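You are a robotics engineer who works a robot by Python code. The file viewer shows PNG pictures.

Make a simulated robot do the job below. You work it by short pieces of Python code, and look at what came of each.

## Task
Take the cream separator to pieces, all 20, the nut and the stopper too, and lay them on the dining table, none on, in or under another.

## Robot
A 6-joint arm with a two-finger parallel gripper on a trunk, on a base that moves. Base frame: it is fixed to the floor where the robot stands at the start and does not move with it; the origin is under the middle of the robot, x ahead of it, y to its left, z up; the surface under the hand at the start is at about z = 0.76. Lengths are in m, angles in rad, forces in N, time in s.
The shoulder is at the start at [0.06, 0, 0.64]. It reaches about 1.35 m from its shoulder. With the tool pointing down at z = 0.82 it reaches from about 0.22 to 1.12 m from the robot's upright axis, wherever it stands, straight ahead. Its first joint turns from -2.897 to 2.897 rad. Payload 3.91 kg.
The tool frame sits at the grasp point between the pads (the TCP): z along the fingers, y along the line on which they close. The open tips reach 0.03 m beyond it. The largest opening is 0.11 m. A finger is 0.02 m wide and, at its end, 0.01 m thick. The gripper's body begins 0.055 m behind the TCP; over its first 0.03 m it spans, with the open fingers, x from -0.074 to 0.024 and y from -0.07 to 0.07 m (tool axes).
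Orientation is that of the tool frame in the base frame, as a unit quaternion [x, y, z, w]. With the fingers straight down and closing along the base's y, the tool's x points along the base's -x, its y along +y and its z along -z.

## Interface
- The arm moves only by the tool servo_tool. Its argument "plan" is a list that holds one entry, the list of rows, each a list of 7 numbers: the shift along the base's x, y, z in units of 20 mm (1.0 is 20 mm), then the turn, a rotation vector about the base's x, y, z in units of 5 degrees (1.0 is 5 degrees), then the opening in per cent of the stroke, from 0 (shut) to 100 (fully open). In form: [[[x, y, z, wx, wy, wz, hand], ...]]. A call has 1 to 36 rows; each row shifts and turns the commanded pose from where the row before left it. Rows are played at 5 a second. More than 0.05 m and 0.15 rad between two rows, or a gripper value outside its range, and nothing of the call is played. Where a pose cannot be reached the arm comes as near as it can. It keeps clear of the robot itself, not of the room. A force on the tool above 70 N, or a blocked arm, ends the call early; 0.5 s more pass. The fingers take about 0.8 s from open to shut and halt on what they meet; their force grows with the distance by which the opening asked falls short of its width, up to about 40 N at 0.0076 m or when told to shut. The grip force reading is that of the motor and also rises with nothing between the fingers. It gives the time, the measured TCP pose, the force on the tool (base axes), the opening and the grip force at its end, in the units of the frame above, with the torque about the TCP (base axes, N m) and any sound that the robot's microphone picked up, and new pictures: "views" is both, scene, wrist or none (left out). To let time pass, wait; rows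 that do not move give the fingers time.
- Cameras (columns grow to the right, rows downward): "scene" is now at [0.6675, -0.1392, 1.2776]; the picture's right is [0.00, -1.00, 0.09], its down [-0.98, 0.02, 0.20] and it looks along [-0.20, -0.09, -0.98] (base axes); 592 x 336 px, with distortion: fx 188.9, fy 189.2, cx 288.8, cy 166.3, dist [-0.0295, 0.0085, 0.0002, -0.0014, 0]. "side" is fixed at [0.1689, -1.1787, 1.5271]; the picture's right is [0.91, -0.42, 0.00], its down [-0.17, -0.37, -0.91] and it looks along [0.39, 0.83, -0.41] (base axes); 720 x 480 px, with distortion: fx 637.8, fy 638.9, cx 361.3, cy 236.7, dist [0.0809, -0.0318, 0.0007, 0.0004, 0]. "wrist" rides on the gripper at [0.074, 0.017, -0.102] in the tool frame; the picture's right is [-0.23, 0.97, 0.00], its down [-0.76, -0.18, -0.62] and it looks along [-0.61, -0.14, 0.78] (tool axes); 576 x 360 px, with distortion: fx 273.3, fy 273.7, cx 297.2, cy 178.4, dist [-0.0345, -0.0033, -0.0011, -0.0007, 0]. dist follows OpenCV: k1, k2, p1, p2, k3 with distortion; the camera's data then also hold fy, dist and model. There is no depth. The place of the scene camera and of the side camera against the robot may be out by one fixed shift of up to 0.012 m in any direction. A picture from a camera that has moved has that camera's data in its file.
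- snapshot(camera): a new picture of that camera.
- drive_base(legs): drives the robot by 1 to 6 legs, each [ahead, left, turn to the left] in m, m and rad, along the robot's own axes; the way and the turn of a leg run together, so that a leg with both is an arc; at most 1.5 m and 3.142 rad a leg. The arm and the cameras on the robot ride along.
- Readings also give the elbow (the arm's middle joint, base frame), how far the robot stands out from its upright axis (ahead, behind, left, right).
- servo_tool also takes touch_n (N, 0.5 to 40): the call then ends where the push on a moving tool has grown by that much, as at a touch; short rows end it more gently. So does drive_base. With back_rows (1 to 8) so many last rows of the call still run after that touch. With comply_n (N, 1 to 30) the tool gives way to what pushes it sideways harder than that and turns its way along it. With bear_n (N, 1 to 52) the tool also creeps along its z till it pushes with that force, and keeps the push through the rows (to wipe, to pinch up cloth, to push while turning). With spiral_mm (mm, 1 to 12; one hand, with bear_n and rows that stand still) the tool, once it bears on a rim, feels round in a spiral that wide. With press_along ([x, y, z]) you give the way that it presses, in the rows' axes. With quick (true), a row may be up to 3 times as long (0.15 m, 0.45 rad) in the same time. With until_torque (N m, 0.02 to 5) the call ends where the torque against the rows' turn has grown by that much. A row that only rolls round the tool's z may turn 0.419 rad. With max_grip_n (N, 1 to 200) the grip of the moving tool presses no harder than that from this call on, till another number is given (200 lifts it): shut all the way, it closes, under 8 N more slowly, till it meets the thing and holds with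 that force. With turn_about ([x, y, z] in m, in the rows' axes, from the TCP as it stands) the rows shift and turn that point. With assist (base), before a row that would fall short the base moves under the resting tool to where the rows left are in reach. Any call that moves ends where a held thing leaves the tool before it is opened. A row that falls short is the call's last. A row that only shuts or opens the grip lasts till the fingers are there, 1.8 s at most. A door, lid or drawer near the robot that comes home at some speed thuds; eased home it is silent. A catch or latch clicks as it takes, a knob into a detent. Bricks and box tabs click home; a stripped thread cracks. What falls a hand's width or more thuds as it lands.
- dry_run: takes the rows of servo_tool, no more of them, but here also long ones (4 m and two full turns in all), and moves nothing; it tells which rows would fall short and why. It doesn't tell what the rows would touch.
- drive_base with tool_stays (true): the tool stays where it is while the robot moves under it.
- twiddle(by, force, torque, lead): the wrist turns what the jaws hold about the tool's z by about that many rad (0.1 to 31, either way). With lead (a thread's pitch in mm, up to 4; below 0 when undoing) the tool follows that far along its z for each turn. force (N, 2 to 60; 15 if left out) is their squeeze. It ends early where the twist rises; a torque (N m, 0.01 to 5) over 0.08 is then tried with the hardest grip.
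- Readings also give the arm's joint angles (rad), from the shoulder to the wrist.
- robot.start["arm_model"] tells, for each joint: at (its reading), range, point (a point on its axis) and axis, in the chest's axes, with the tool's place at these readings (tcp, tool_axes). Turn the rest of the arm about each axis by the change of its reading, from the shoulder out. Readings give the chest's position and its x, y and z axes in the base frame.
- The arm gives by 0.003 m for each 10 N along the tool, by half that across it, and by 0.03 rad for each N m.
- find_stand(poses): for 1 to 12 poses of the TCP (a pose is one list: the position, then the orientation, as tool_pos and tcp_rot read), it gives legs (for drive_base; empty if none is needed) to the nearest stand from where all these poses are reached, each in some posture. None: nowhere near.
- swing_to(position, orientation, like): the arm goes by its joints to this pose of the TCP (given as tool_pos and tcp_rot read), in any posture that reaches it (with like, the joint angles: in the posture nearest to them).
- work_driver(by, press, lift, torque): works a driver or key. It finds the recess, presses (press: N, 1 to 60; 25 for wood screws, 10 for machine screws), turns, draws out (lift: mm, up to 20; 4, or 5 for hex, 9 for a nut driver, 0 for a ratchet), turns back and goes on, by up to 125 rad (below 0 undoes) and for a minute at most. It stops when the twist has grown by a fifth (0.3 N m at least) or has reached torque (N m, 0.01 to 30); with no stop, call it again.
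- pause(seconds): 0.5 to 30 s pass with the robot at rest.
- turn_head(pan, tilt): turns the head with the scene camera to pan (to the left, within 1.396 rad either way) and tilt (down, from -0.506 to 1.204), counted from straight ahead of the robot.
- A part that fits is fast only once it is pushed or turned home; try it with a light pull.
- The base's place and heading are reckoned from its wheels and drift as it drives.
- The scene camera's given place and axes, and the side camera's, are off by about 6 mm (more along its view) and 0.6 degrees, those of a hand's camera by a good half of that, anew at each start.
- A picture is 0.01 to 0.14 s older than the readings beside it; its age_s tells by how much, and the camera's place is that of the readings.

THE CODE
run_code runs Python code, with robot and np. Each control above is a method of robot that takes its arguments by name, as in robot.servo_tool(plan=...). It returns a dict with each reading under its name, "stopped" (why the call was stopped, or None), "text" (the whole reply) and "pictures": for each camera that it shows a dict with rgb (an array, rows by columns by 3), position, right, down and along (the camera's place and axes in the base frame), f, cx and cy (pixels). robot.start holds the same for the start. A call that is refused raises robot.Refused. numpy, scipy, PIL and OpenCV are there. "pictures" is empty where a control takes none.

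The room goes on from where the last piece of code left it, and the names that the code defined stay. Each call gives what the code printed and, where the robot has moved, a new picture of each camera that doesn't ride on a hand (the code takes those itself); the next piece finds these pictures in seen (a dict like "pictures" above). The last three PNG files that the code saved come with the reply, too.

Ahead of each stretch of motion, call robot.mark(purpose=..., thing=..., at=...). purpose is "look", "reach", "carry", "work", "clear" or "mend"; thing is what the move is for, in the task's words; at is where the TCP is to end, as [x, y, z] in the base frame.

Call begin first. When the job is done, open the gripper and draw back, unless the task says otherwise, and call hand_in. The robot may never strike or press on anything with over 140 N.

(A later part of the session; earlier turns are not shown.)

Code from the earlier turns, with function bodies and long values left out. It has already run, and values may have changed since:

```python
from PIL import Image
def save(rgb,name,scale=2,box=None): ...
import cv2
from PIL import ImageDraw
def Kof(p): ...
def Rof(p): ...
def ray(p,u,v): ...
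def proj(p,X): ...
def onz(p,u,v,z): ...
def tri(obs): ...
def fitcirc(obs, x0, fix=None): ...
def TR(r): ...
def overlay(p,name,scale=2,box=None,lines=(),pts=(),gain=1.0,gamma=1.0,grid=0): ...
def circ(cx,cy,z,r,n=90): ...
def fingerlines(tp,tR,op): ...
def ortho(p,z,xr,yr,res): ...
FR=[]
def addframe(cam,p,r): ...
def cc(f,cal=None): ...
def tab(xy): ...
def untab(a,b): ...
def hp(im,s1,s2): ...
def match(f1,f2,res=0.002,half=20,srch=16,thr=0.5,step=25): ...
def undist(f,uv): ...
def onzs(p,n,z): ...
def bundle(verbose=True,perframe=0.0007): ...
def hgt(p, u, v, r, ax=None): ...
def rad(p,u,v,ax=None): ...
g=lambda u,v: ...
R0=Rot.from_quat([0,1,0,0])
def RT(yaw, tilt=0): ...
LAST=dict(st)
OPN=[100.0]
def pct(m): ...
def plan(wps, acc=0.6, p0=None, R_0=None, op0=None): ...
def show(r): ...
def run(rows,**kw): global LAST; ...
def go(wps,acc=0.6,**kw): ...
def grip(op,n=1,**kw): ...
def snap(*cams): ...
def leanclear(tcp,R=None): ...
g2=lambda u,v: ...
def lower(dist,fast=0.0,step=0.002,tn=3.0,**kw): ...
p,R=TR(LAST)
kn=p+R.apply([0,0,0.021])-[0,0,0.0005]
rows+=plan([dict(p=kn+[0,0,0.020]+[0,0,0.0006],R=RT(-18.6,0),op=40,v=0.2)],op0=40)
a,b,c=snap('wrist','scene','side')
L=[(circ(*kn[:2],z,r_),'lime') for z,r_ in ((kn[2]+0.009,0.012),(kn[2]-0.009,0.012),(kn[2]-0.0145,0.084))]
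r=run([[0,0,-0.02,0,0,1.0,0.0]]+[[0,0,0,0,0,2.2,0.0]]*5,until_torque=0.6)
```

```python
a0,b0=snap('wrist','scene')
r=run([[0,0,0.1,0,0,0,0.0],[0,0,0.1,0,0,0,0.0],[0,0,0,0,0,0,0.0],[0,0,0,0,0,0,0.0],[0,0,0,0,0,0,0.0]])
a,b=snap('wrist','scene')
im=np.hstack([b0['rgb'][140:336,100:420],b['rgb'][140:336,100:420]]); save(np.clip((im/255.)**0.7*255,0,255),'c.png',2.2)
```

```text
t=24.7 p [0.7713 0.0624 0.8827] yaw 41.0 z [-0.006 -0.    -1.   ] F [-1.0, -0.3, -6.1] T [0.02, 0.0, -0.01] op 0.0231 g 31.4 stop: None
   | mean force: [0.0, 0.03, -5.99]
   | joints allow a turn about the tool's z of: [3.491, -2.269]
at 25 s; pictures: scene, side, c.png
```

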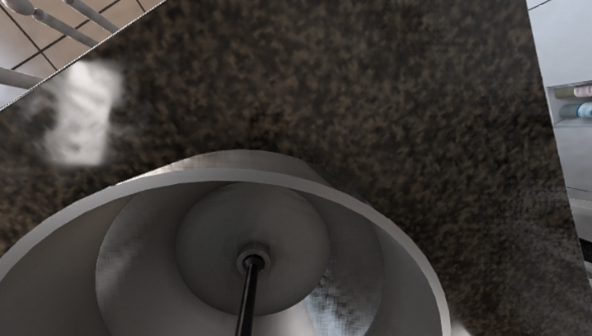

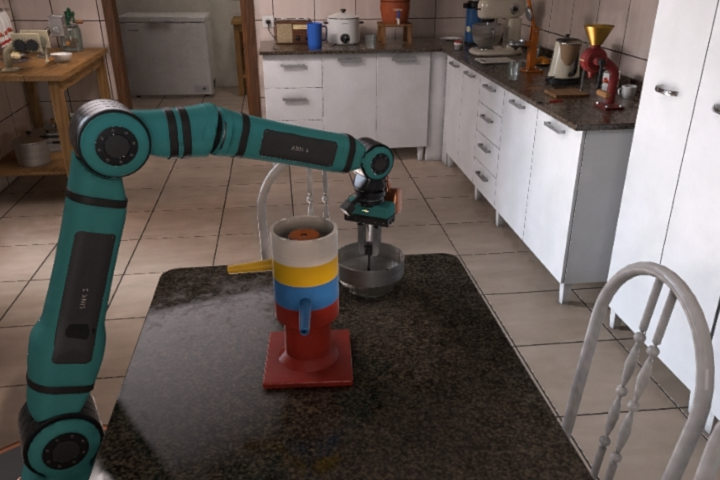

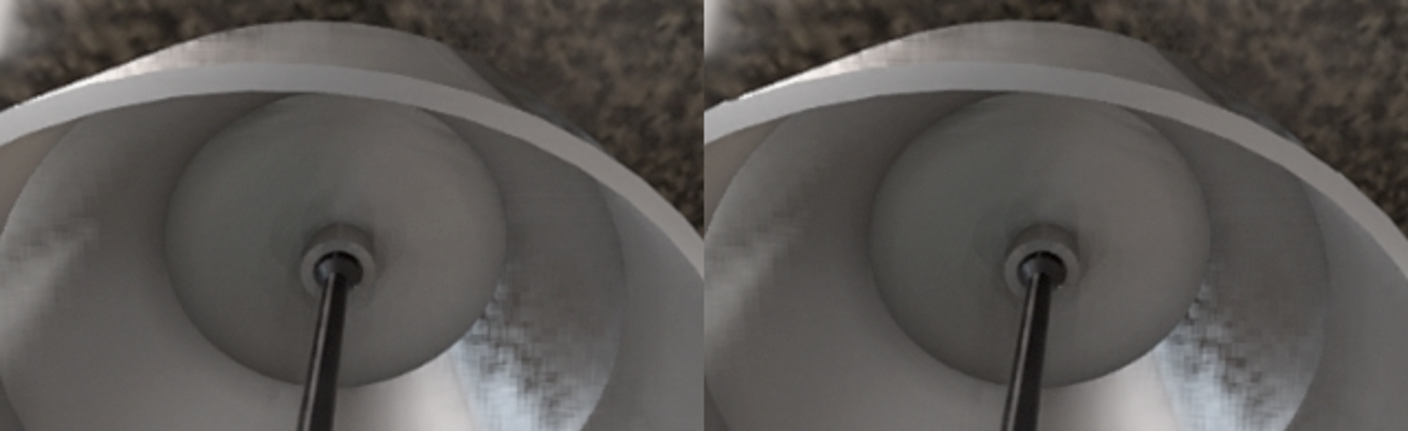

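```python
print([(f['id'],f['cam'],np.round(f['tp'],3)) for f in FR])
def enh(rgb,s=6,k=6):
    g=cv2.cvtColor(np.asarray(rgb).astype(np.uint8),cv2.COLOR_RGB2GRAY).astype(np.float32)
    g=np.log(g+10); h=cv2.GaussianBlur(g,(0,0),0.7)-cv2.GaussianBlur(g,(0,0),s)
    return np.clip(128+h*128*k,0,255).astype(np.uint8)
w1=FR[-7];c1=FR[-6]; print(w1['cam'],c1['cam'])
save(np.vstack([enh(c1['rgb'])[140:336,0:470],enh(b0['rgb'])[140:336,0:470]]),'c.png',3)
save(np.vstack([enh(w1['rgb'])[0:240,130:460],enh(a0['rgb'])[0:240,130:460]]),'w.png',3)
save(np.hstack([w1['rgb'][55:190,255:335],a0['rgb'][55:190,255:335]])*1.0,'w2.png',7)
```

```text
[(0, 'scene', array([ 0.58 , -0.129,  1.258])), (1, 'wrist', array([ 0.58 , -0.129,  1.258])), (2, 'side', array([ 0.58 , -0.129,  1.258])), (3, 'wrist', array([ 0.473, -0.14 ,  1.186])), (4, 'scene', array([ 0.473, -0.14 ,  1.186])), (5, 'side', array([ 0.473, -0.14 ,  1.186])), (6, 'wrist', array([ 0.514, -0.153,  1.285])), (7, 'scene', array([ 0.514, -0.153,  1.285])), (8, 'side', array([ 0.514, -0.153,  1.285])), (9, 'wrist', array([0.754, 0.069, 0.89 ])), (10, 'scene', array([0.754, 0.069, 0.89 ])), (11, 'side', array([0.754, 0.069, 0.89 ])), (12, 'wrist', array([0.771, 0.061, 0.88 ])), (13, 'scene', array([0.771, 0.061, 0.88 ])), (14, 'side', array([0.771, 0.061, 0.88 ])), (15, 'wrist', array([0.77 , 0.062, 0.88 ])), (16, 'scene', array([0.77 , 0.062, 0.88 ])), (17, 'wrist', array([0.771, 0.062, 0.883])), (18, 'scene', array([0.771, 0.062, 0.883]))]
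wrist scene
at 25 s; pictures: c.png, w.png, w2.png
```

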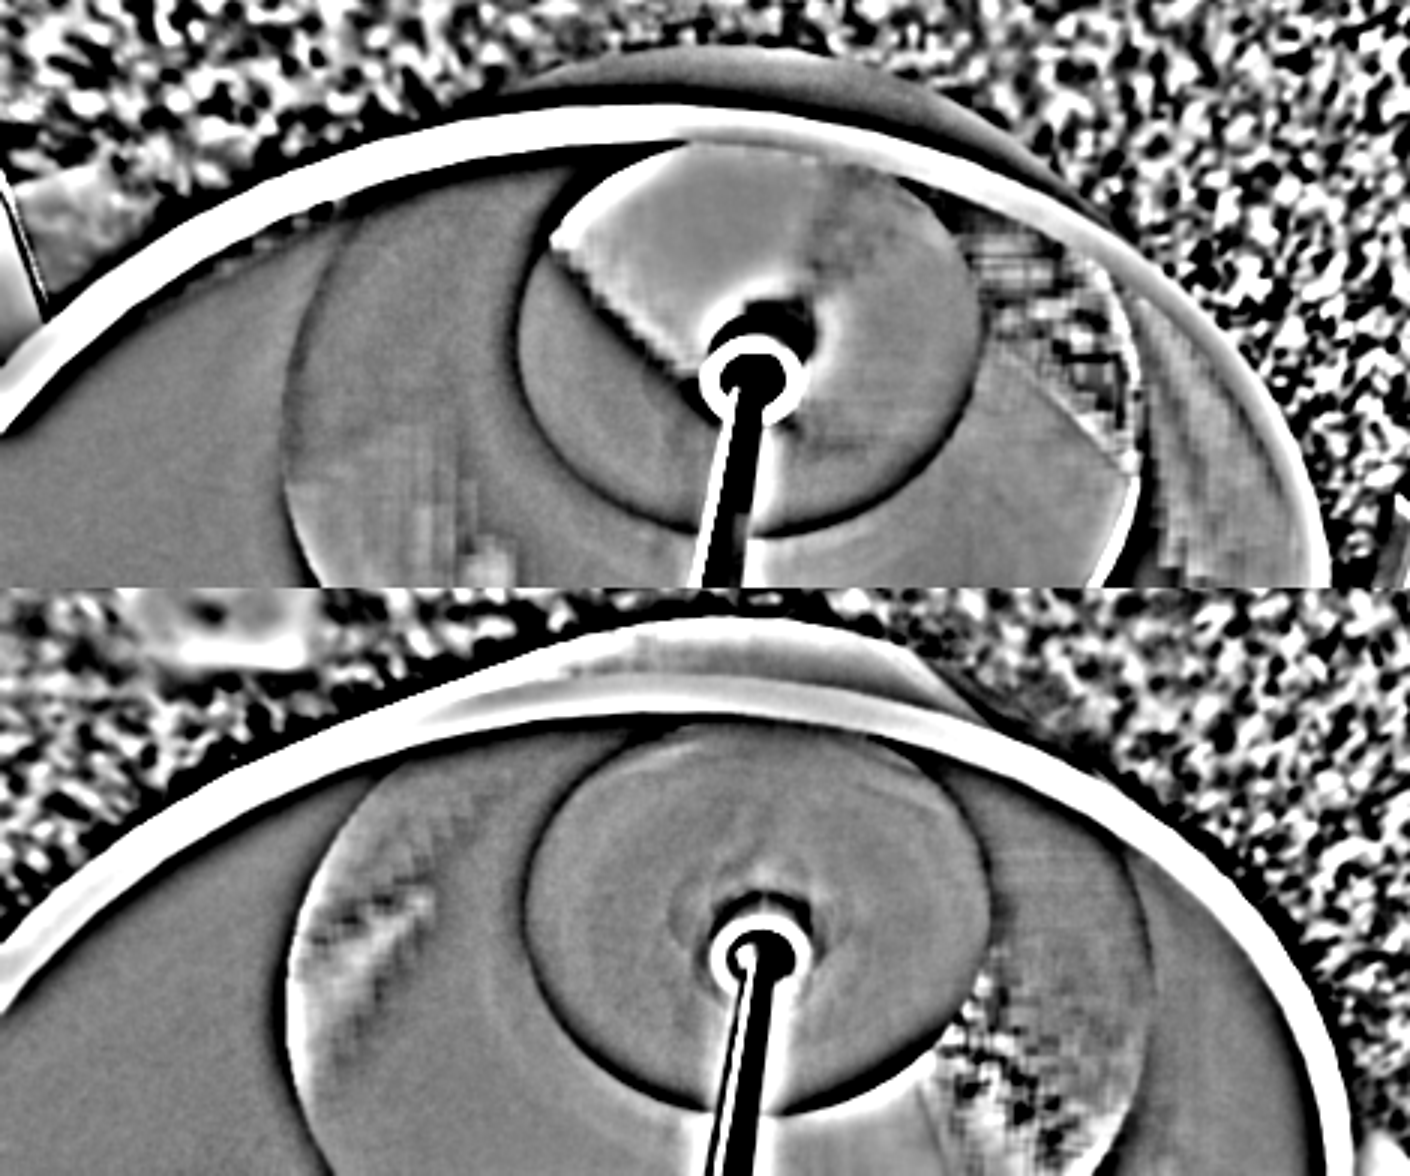

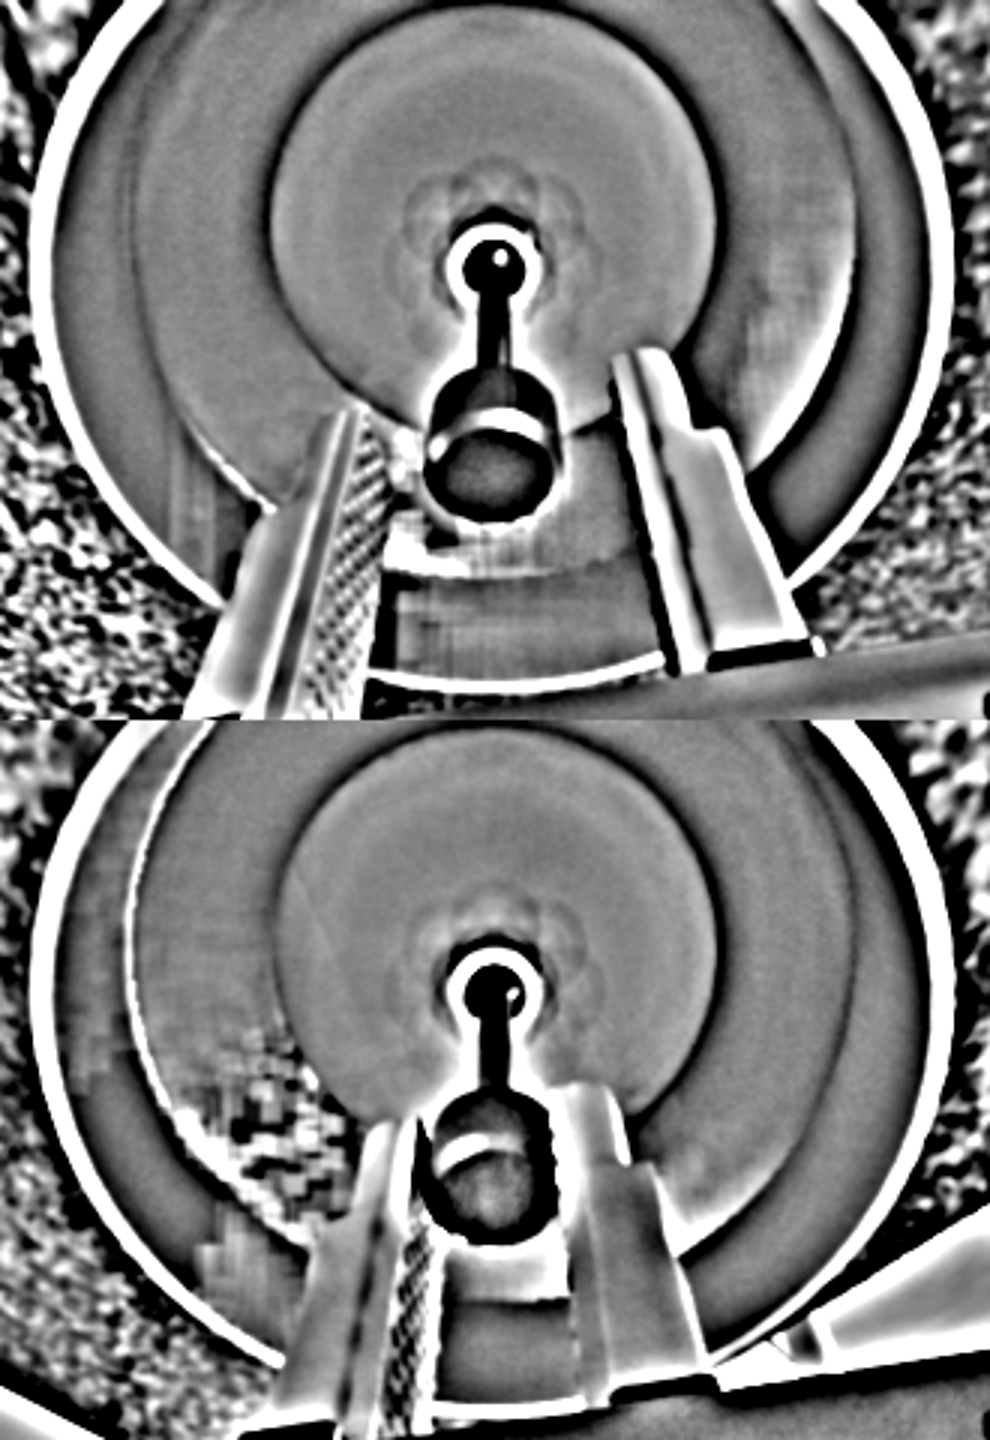

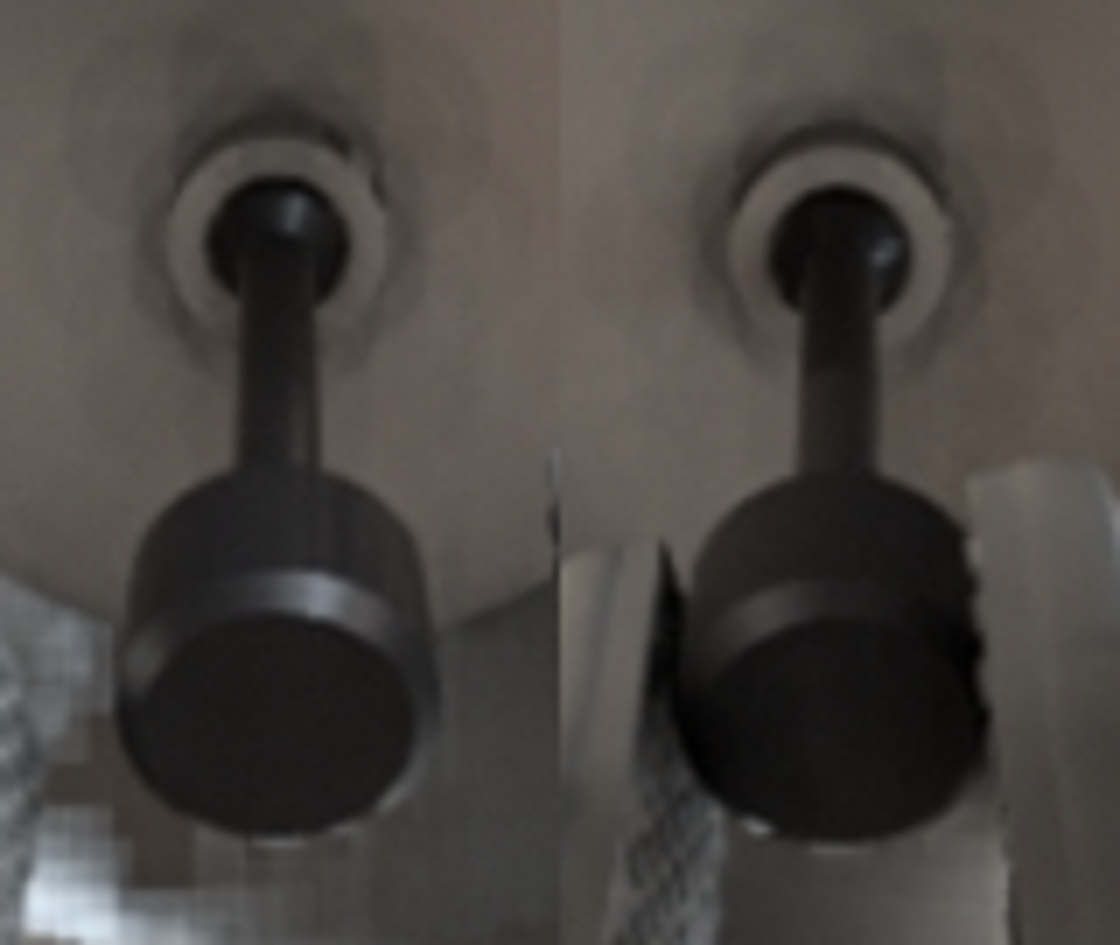

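```python
from scipy.ndimage import map_coordinates, gaussian_filter1d
def gray(f): return np.asarray(f['rgb']).astype(float).mean(2)
def radial_edge(f,c,z,r0,r1,angs,sign):
    p=cc(f); rs=np.linspace(r0,r1,161); G=gray(f); out=[]
    for t in angs:
        uv=proj(p,np.c_[c[0]+rs*np.cos(t),c[1]+rs*np.sin(t),np.full_like(rs,z)])
        if uv.min()<2 or uv[:,0].max()>G.shape[1]-3 or uv[:,1].max()>G.shape[0]-3: out.append((np.nan,0));continue
        v=map_coordinates(G,[uv[:,1],uv[:,0]],order=3); d=sign*gaussian_filter1d(v,4,order=1); i=d[3:-3].argmax()+3
        out.append((rs[i]+(rs[1]-rs[0])*0.5*(d[i-1]-d[i+1])/(d[i-1]-2*d[i]+d[i+1]),d[i]))
    return np.array(out)
im=Image.new('RGB',(1400,700),'white');dr=ImageDraw.Draw(im)
for k,(f,yaw) in enumerate(((c1,-19.0),(b0,41.0),(b,41.0))):
    angs=np.radians(yaw+np.arange(-45,35,0.2))
    z=0.8445+(0.0025 if k==2 else 0)
    e=radial_edge(f,kn,z,0.0745,0.0805,angs,1)
    ok=np.isfinite(e[:,0]);t=np.degrees(angs[ok]);rr=e[ok,0]; rr=rr-np.polyval(np.polyfit(t-yaw,rr,5),t-yaw)
    rr=np.clip(rr,-2e-4,2e-4)
    dr.line([((x-yaw+45)*17,120+k*220-y*4e5) for x,y in zip(t,rr)],fill='black')
    sp=[(N,np.mean(rr*np.exp(-1j*N*np.radians(t)))) for N in range(24,130,4)]
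    sp.sort(key=lambda q:-abs(q[1])); print([(N,round(abs(s)*1e6,1),round(-np.degrees(np.angle(s))/N%(360/N),2)) for N,s in sp[:4]])
im.save('e.png')
```

```text
[(56, np.float64(24.4), np.float64(3.83)), (28, np.float64(21.4), np.float64(1.85)), (24, np.float64(20.7), np.float64(13.96)), (32, np.float64(18.3), np.float64(6.05))]
[(32, np.float64(20.9), np.float64(7.33)), (24, np.float64(20.7), np.float64(10.82)), (52, np.float64(18.9), np.float64(4.72)), (40, np.float64(15.9), np.float64(6.95))]
[(32, np.float64(27.3), np.float64(6.65)), (24, np.float64(24.9), np.float64(11.9)), (48, np.float64(17.8), np.float64(5.46)), (28, np.float64(17.5), np.float64(12.15))]
at 25 s; pictures: e.png
```

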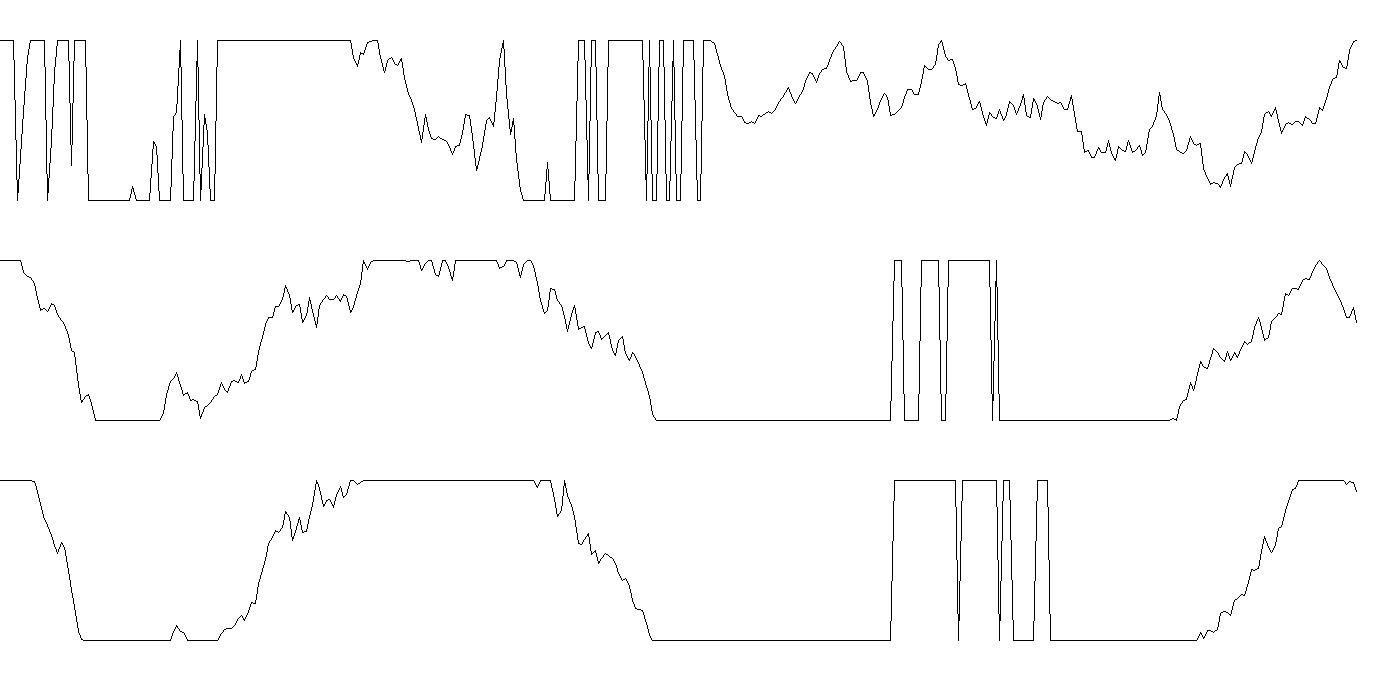

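```python
def polar(f,c,z,rs,angs):
    p=cc(f);T,Rr=np.meshgrid(angs,rs,indexing='ij')
    uv=proj(p,np.c_[c[0]+(Rr*np.cos(T)).ravel(),c[1]+(Rr*np.sin(T)).ravel(),np.full(T.size,z)])
    return map_coordinates(gray(f),[uv[:,1],uv[:,0]],order=3,mode='nearest').reshape(T.shape)
def track(E,pen=0.3):
    n,m=E.shape;D=E[0].copy();B=np.zeros((n,m),int)
    for i in range(1,n):
        c=np.stack([np.roll(D,k)-pen*abs(k) for k in (-2,-1,0,1,2)]);j=c.argmax(0);B[i]=np.arange(m)-(j-2);D=c.max(0)+E[i];D[:3]=D[-3:]=-1e9
    k=[D.argmax()]
    for i in range(n-1,0,-1): k.append(B[i,k[-1]])
    return np.array(k[::-1])
def facets(f,yaw,z,c,lo=-40,hi=32):
    angs=np.radians(yaw+np.arange(lo,hi,0.2)); rs=np.linspace(0.072,0.088,321)
    I=polar(f,c,z,rs,angs); out=[]
    for sg in (1,-1):
        d=sg*gaussian_filter1d(np.log(I+10),5,axis=1,order=1); k=track(d/abs(d).max(),0.02)
        i=np.arange(len(k));k=np.array([kk-3+d[ii,kk-3:kk+4].argmax() for ii,kk in zip(i,k)]);k=np.clip(k,1,len(rs)-2)
        rr=rs[k]+(rs[1]-rs[0])*np.clip(0.5*(d[i,k-1]-d[i,k+1])/(d[i,k-1]-2*d[i,k]+d[i,k+1]),-1,1)
        t=np.degrees(angs); h=rr-gaussian_filter1d(rr,14,mode='nearest'); h[:20]=h[-20:]=0
        out.append((t,np.clip(h,-1.5e-4,1.5e-4)))
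    return out,I
im=Image.new('RGB',(1300,900),'white');dr=ImageDraw.Draw(im)
for k,(f,yaw) in enumerate(((c1,-19.0),(b0,41.0),(b,41.0))):
    out,I=facets(f,yaw,0.8445+(0.0025 if k==2 else 0),kn)
    for j,(t,rr) in enumerate(out):
        dr.line([((x-yaw+40)*17,80+k*290+j*130-y*4e5) for x,y in zip(t,rr)],fill=('black','red')[j])
        sp=[(N,np.mean(rr*np.exp(-1j*N*np.radians(t)))) for N in range(24,130,4)]
        sp.sort(key=lambda q:-abs(q[1])); print(k,j,[(N,round(abs(s)*1e6,1),round(-np.degrees(np.angle(s))/N%(360/N),2)) for N,s in sp[:3]])
im.save('e.png')
```

```text
0 0 [(52, np.float64(21.1), np.float64(5.14)), (32, np.float64(17.5), np.float64(6.79)), (56, np.float64(16.6), np.float64(3.15))]
0 1 [(56, np.float64(23.2), np.float64(4.02)), (60, np.float64(9.9), np.float64(2.61)), (48, np.float64(8.1), np.float64(3.98))]
1 0 [(52, np.float64(19.2), np.float64(4.93)), (56, np.float64(13.8), np.float64(0.76)), (68, np.float64(9.6), np.float64(2.22))]
1 1 [(24, np.float64(16.0), np.float64(9.13)), (32, np.float64(9.8), np.float64(0.63)), (112, np.float64(9.3), np.float64(2.7))]
2 0 [(52, np.float64(18.5), np.float64(4.94)), (56, np.float64(14.0), np.float64(0.8)), (40, np.float64(5.7), np.float64(6.33))]
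2 1 [(24, np.float64(16.6), np.float64(9.15)), (72, np.float64(9.2), np.float64(1.18)), (40, np.float64(9.1), np.float64(4.87))]
at 25 s; pictures: e.png
```

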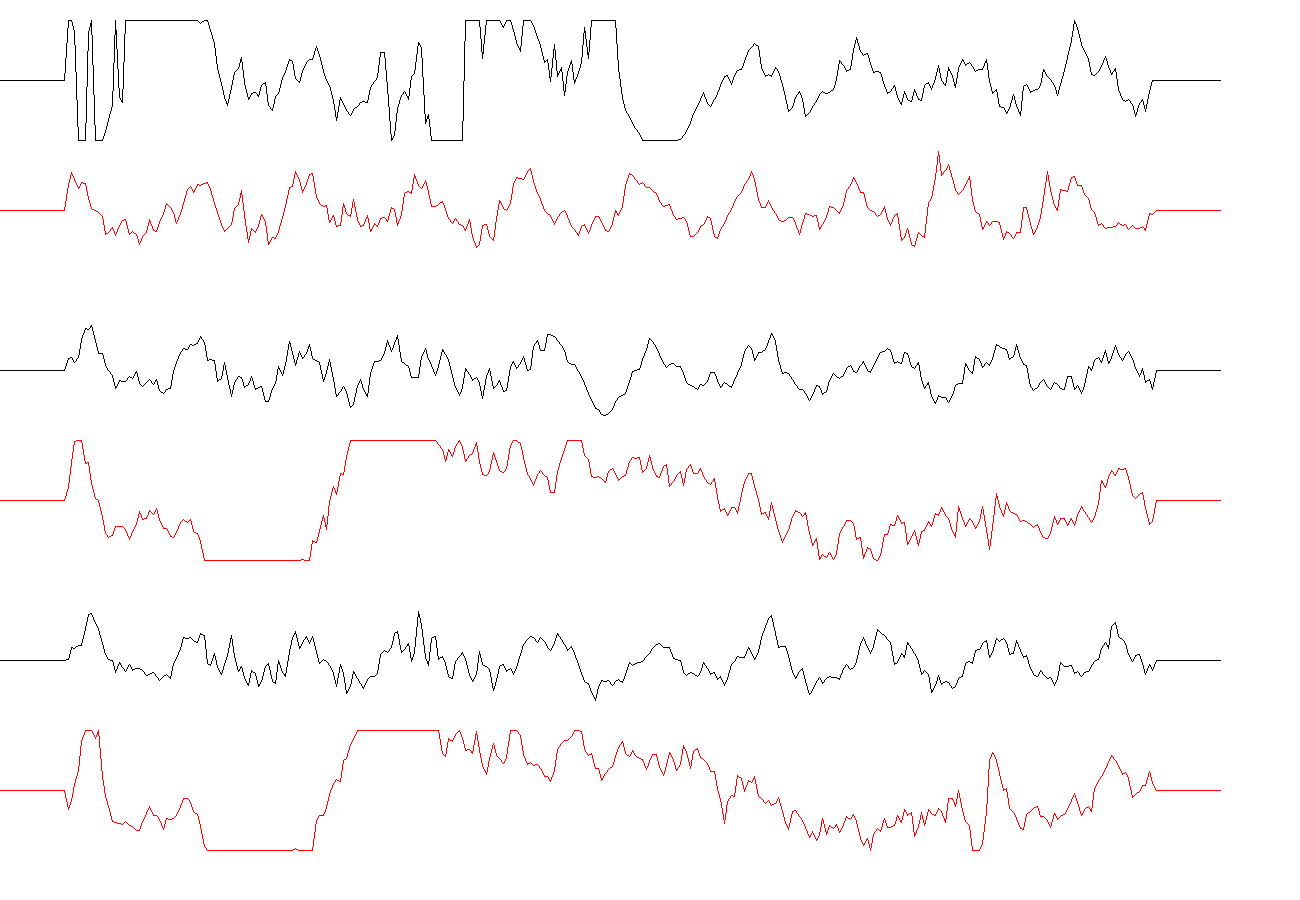

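```python
r=run([[0,0,-0.2,0,0,0,0.0],[0,0,-0.2,0,0,0,0.0],[0,0,0,0,0,0,0.0],[0,0,0,0,0,0,0.0]],max_grip_n=200)
a1,b1=snap('wrist','scene')
r=run([[0,0,0,0,0,1.0,0.0]]+[[0,0,0,0,0,1.6,0.0]]*5,until_torque=0.7)
a2,b2=snap('wrist','scene')
```

```text
t=25.6 p [0.77   0.0621 0.88  ] yaw 41.0 z [-0.004  0.    -1.   ] F [0.3, 0.2, 7.6] T [0.03, 0.04, -0.02] op 0.0229 g 39.5 stop: None
   | mean force: [0.68, -0.14, 7.66]
   | joints allow a turn about the tool's z of: [3.491, -2.269]
t=28.1 p [0.772  0.0632 0.8805] yaw 85.9 z [ 0.001 -0.004 -1.   ] F [0.8, -0.4, 8.0] T [0.0, 0.04, -0.05] op 0.0228 g 39.7 stop: None
   | joints allow a turn about the tool's z of: [4.363, -1.571]
at 28 s; pictures: scene, side
```

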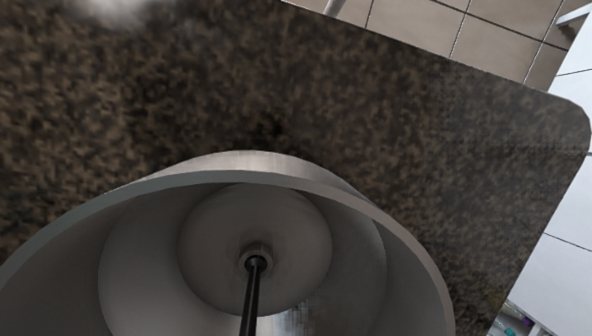

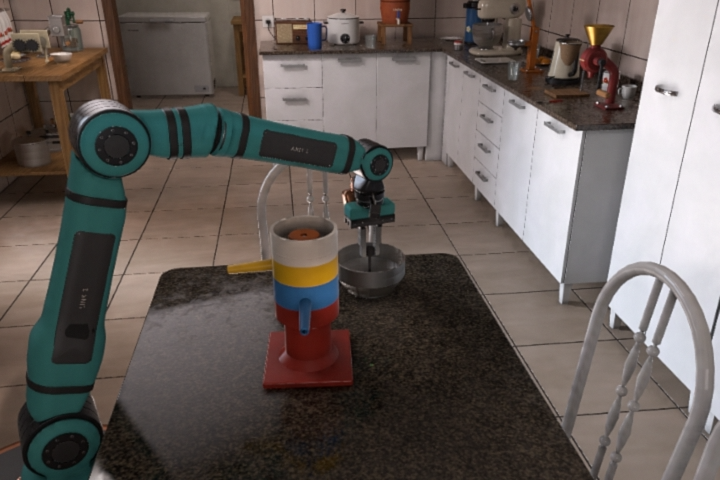

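```python
r=run([[0,0,0,0,0,1.5,0.0]]+[[0,0,0,0,0,3.0,0.0]]*5+[[0,0,0,0,0,0,0.0]]*4)
a3,b3=snap('wrist','scene')
im=np.vstack([np.hstack([f['rgb'][235:290,225:285] for f in (b1,b2,b3)]),np.hstack([f['rgb'][65:120,265:325] for f in (a1,a2,a3)])]); save(np.clip((im/255.)**0.6*255,0,255),'c.png',7)
```

```text
t=30.2 p [0.7713 0.0621 0.8803] yaw 168.6 z [ 0.006 -0.003 -1.   ] F [-0.3, -1.6, 7.5] T [-0.07, 0.07, -0.04] op 0.0228 g 38.8 stop: None
   | mean force: [-0.55, -0.81, 7.8]
   | joints allow a turn about the tool's z of: [5.76, 0.0]
at 30 s; pictures: scene, side, c.png
```

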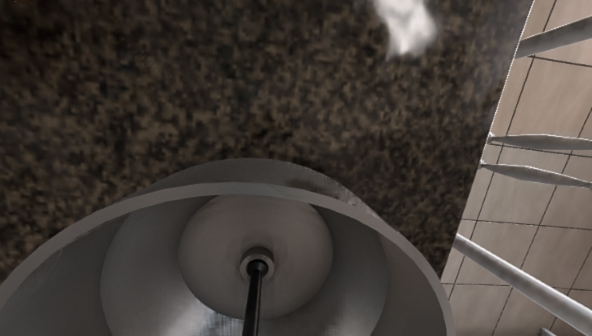

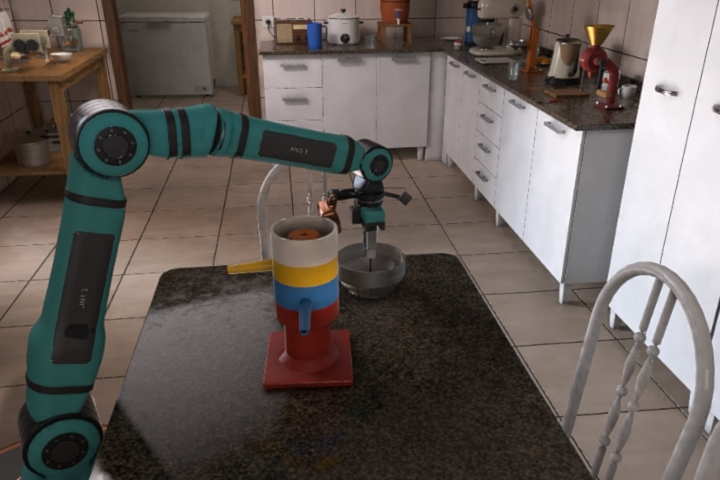

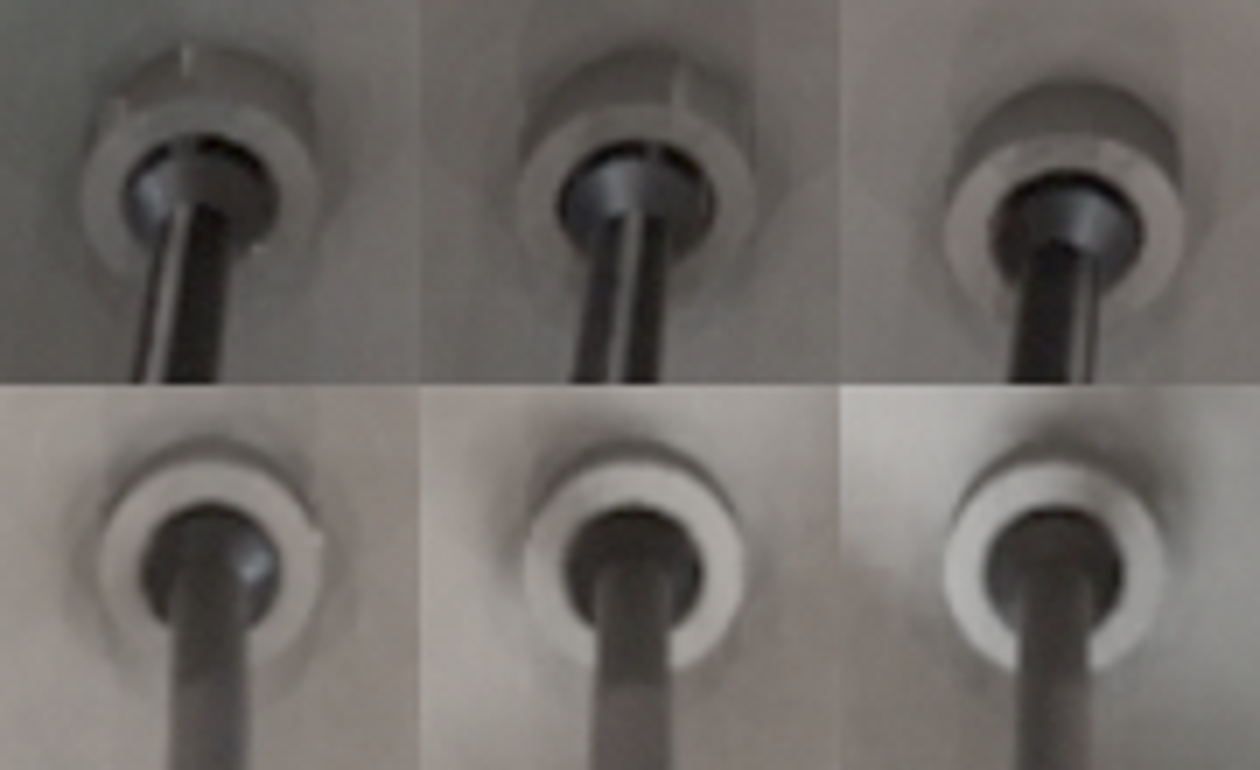

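```python
rows=[[0,0,0.08,0,0,0,0.0],[0,0,0.07,0,0,-1.5,0.0]]+[[0,0,0.025,0,0,-3.0,0.0]]*6+[[0,0,0,0,0,0,0.0]]*3
r=run(rows)
a4,b4=snap('wrist','scene')
im=np.vstack([np.hstack([f['rgb'][235:290,225:285] for f in (b1,b3,b4)]),np.hstack([f['rgb'][65:120,265:325] for f in (a1,a3,a4)])]); save(np.clip((im/255.)**0.6*255,0,255),'c.png',7)
```

```text
t=32.5 p [0.7711 0.0623 0.8801] yaw 71.2 z [-0.005 -0.003 -1.   ] F [-0.2, -0.1, -7.1] T [0.01, 0.02, 0.01] op 0.0228 g 39.3 stop: None
   | mean force: [0.24, 0.09, -5.97]
   | joints allow a turn about the tool's z of: [4.014, -1.745]
at 33 s; pictures: scene, side, c.png
```

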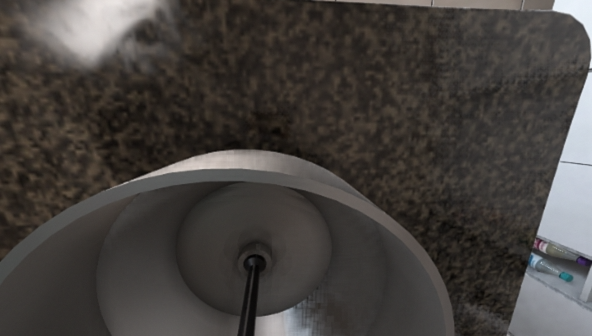

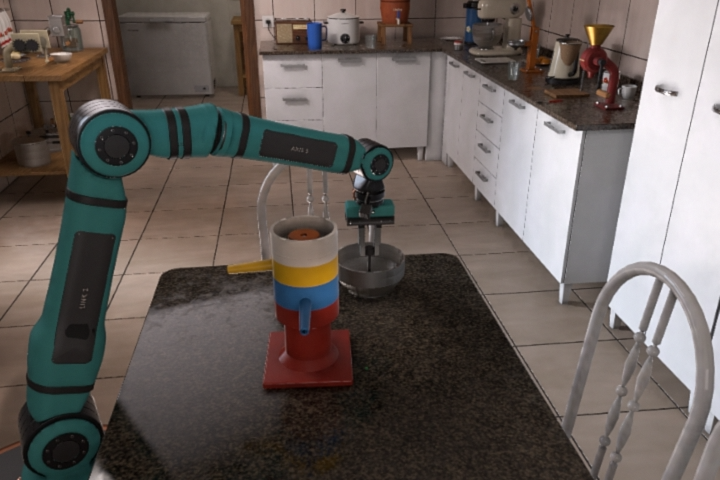

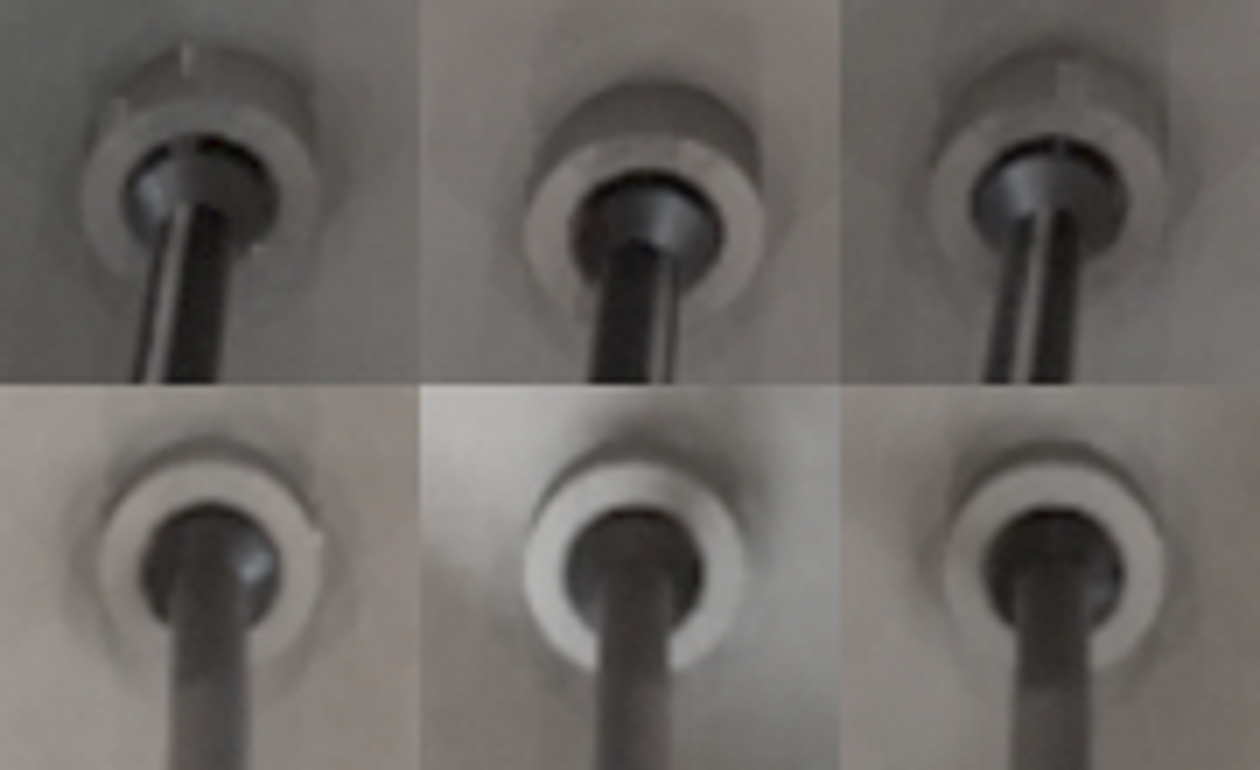

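```python
def handframe(f):
    # the frame as if the hand stood at the origin, yaw 0, upright
    q=dict(f); T=R0*f['tR'].inv()
    q['position']=T.apply(np.array(f['position'])-f['tp']); q['right'],q['down'],q['along']=T.apply(Rof(f)); return q
HW=handframe(FR[12])
def facets2(f,z=-0.0355):
    q=dict(HW);q['rgb']=f['rgb']; res=[]
    c=np.array([0.0,0.0])
    for lo,hi in ((55,135),(-140,-55)):
        angs=np.radians(np.arange(lo,hi,0.25)); rs=np.linspace(0.075,0.089,141)
        I=polar(q,c,z,rs,angs)
        for sg in (1,-1):
            d=sg*gaussian_filter1d(np.log(I+10),4,axis=1,order=1); d=gaussian_filter1d(d,2,axis=0); k=track(d/abs(d).max(),0.15)
            i=np.arange(len(k));k=np.clip(k,4,len(rs)-5);k=np.array([kk-3+d[ii,kk-3:kk+4].argmax() for ii,kk in zip(i,k)])
            rr=rs[k]+(rs[1]-rs[0])*np.clip(0.5*(d[i,k-1]-d[i,k+1])/(d[i,k-1]-2*d[i,k]+d[i,k+1]),-1,1)
            h=rr-gaussian_filter1d(rr,12,mode='nearest'); h[:15]=h[-15:]=0; h=np.clip(h,-1.2e-4,1.2e-4)
            s=np.mean(h*np.exp(-1j*56*angs)); res.append(s)
    return res
for f in (FR[12],a0,a,a1,a2,a3,a4):
    y=f['tR'].apply([0,1,0]);yaw=np.degrees(np.arctan2(-y[0],y[1]))
    res=facets2(f)
    print(f['id'],'yaw %.1f'%yaw,'if fixed %.2f'%((-yaw)%(360/56)),[(round(abs(s)*1e6),round(float(-np.degrees(np.angle(s))/56%(360/56)),2)) for s in res+[sum(res)/4]])
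```

```text
12 yaw -19.0 if fixed 6.14 [(18, 5.14), (16, 5.0), (13, 2.61), (28, 3.02), (9, 3.85)]
15 yaw 41.0 if fixed 4.04 [(23, 1.74), (16, 1.8), (23, 0.28), (28, 0.41), (17, 0.95)]
17 yaw 41.0 if fixed 4.04 [(20, 1.33), (17, 1.59), (22, 0.05), (28, 0.24), (18, 0.69)]
19 yaw 41.0 if fixed 4.04 [(21, 1.34), (19, 1.54), (22, 0.12), (27, 0.24), (18, 0.73)]
21 yaw 85.9 if fixed 4.05 [(18, 3.82), (18, 3.72), (16, 2.8), (19, 3.3), (17, 3.43)]
23 yaw 168.6 if fixed 4.94 [(8, 6.06), (29, 5.87), (25, 4.87), (19, 5.43), (18, 5.48)]
25 yaw 71.2 if fixed 5.95 [(18, 3.29), (20, 2.94), (15, 1.84), (16, 2.51), (15, 2.7)]
at 33 s; pictures: none, as the robot has not moved
```

```python
r=run([[0,0,-0.2,0,0,0,0.0],[0,0,-0.2,0,0,0,0.0],[0,0,-0.2,0,0,0,0.0],[0,0,0,0,0,0,0.0],[0,0,0,0,0,0,0.0]])
a5,=snap('wrist')
r=run([[0,0,0,0,0,0.8,0.0]]*4,until_torque=0.15)
a6,=snap('wrist')
def ph(f):
    y=f['tR'].apply([0,1,0]);yaw=np.degrees(np.arctan2(-y[0],y[1]))
    res=facets2(f)
    print(f['id'],'yaw %.1f'%yaw,'if fixed %.2f'%((-yaw)%(360/56)),[(round(abs(s)*1e6),round(float(-np.degrees(np.angle(s))/56%(360/56)),2)) for s in res+[sum(res)/4]])
ph(a5);ph(a6)
```

```text
t=33.6 p [0.7709 0.0619 0.88  ] yaw 71.2 z [-0.004 -0.005 -1.   ] F [-3.7, 0.0, 20.2] T [-0.06, 0.12, -0.03] op 0.0228 g 39.4 stop: None
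   | mean force: [-2.28, -0.29, 19.34]
   | joints allow a turn about the tool's z of: [4.014, -1.745]
t=34.4 p [0.7709 0.0624 0.8792] yaw 72.2 z [-0.002 -0.004 -1.   ] F [1.1, 0.2, 0.8] T [-0.01, -0.12, 0.07] op 0.0228 g 39.2 stop: stopped in row 2: the torque grew by the amount asked; the commanded pose is now the measured one
   | joints allow a turn about the tool's z of: [4.014, -1.745]
   | stopped in row 2: the torque grew by the amount asked; the commanded pose is now the measured one
27 yaw 71.2 if fixed 5.95 [(21, 3.45), (21, 3.17), (18, 1.8), (20, 2.57), (17, 2.81)]
28 yaw 72.2 if fixed 4.96 [(23, 6.22), (14, 0.02), (23, 6.0), (19, 5.73), (19, 6.08)]
at 34 s; pictures: scene, side
```

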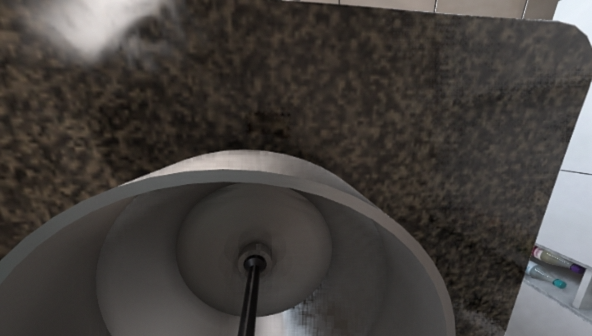

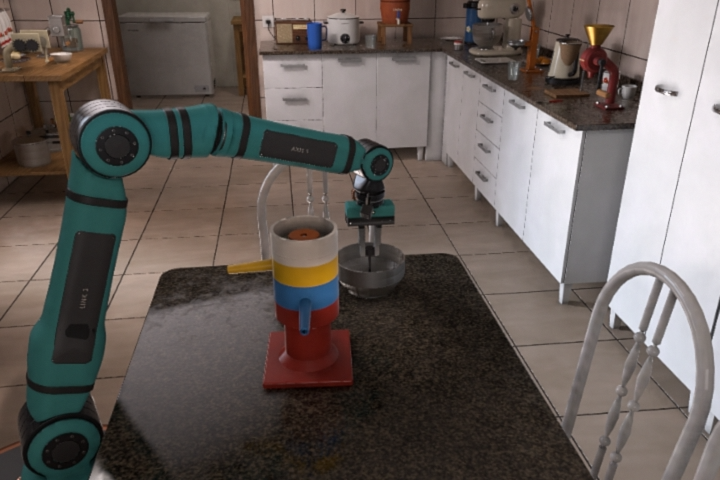

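```python
r=run([[0,0,-0.2,0,0,0,0.0],[0,0,-0.2,0,0,0,0.0],[0,0,-0.18,0,0,0,0.0],[0,0,0,0,0,0,0.0],[0,0,0,0,0,0,0.0]])
a7,=snap('wrist')
r=run([[0,0,0,0,0,0.8,0.0]]+[[0,0,0,0,0,1.25,0.0]]*6,until_torque=0.5)
a8,=snap('wrist')
ph(a7);ph(a8)
```

```text
t=35.5 p [0.7707 0.0624 0.8791] yaw 71.7 z [ 0.002 -0.006 -1.   ] F [1.9, 0.7, 26.1] T [-0.02, 0.01, -0.01] op 0.0228 g 39.3 stop: None
   | mean force: [2.81, 0.77, 25.47]
   | joints allow a turn about the tool's z of: [4.014, -1.745]
t=38.2 p [0.7716 0.0625 0.8767] yaw 112.6 z [ 0.002 -0.004 -1.   ] F [-4.8, 0.4, 18.3] T [0.02, 0.15, -0.16] op 0.0228 g 38.6 stop: None
   | joints allow a turn about the tool's z of: [4.887, -1.047]
29 yaw 71.7 if fixed 5.44 [(23, 0.65), (22, 0.7), (27, 6.39), (23, 0.12), (22, 0.34)]
30 yaw 112.6 if fixed 3.13 [(20, 3.58), (26, 3.2), (18, 5.97), (26, 6.16), (5, 4.65)]
at 38 s; pictures: scene, side
```

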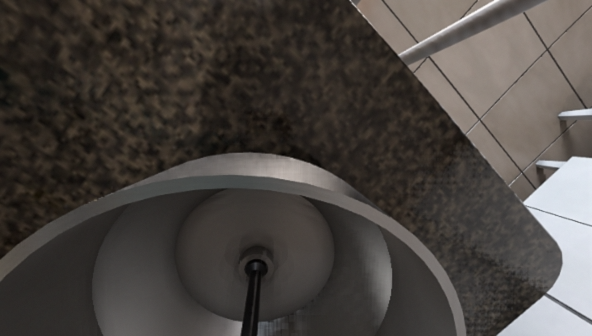

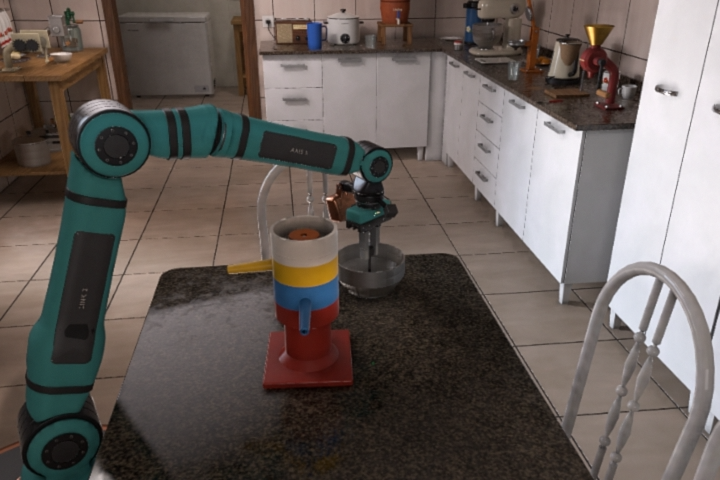

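```python
b8,=snap('scene')
im=np.hstack([f['rgb'][55:200,250:340] for f in (a4,a7,a8)]); save(np.clip((im/255.)**0.55*255,0,255),'w.png',5.5)
im=np.hstack([f['rgb'][235:290,225:285] for f in (b4,b8)]); save(np.clip((im/255.)**0.6*255,0,255),'c.png',9)
```

```text
at 38 s; pictures: w.png, c.png
```

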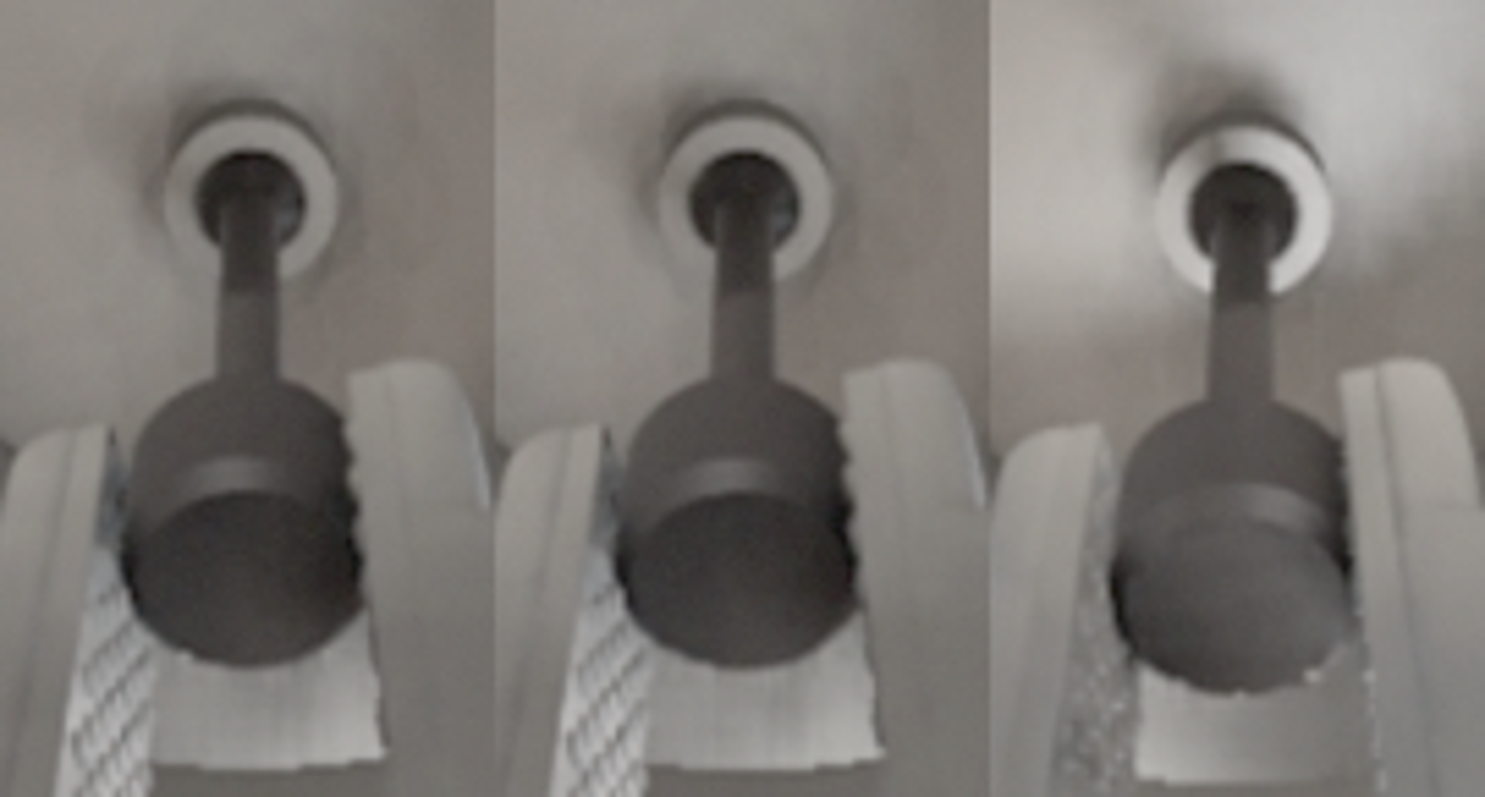

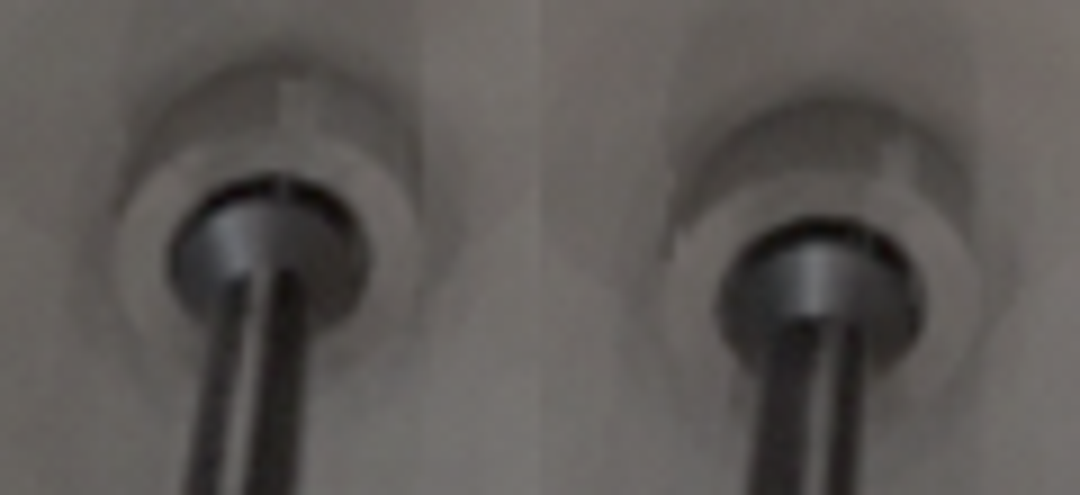

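```python
f=a8; tp_,tR_=f['tp'],f['tR']
box=lambda x,z,y:(tp_+tR_.apply([[x,-y,z],[x,y,z]]),'lime')
L=[box(0.024,-0.055,0.052),box(0.024,-0.075,0.052)]
kn2=np.r_[kn[:2],0.859]
L+=[(circ(*kn[:2],0.8445,0.084),'red'),(circ(*kn[:2],0.868,0.012),'red')]
overlay(cc(f),'w.png',2.3,None,L,gamma=0.6)
f=FR[8]; tp_,tR_=f['tp'],f['tR']
def wire(xr,yr,zr,col='lime'):
    out=[]
    for y in yr: out.append((tp_+tR_.apply([[xr[0],y,zr[0]],[xr[1],y,zr[0]],[xr[1],y,zr[1]],[xr[0],y,zr[1]],[xr[0],y,zr[0]]]),col))
    for x in xr:
        for z in zr: out.append((tp_+tR_.apply([[x,yr[0],z],[x,yr[1],z]]),col))
    return out
overlay(cc(f),'s.png',8,(150,0,320,135),wire((-0.024,0.024),(-0.052,0.052),(-0.055,-0.085))+wire((0.06,0.10),(0.002,0.032),(-0.095,-0.13),'red'),gamma=0.6)
```

```text
at 38 s; pictures: w.png, s.png
```

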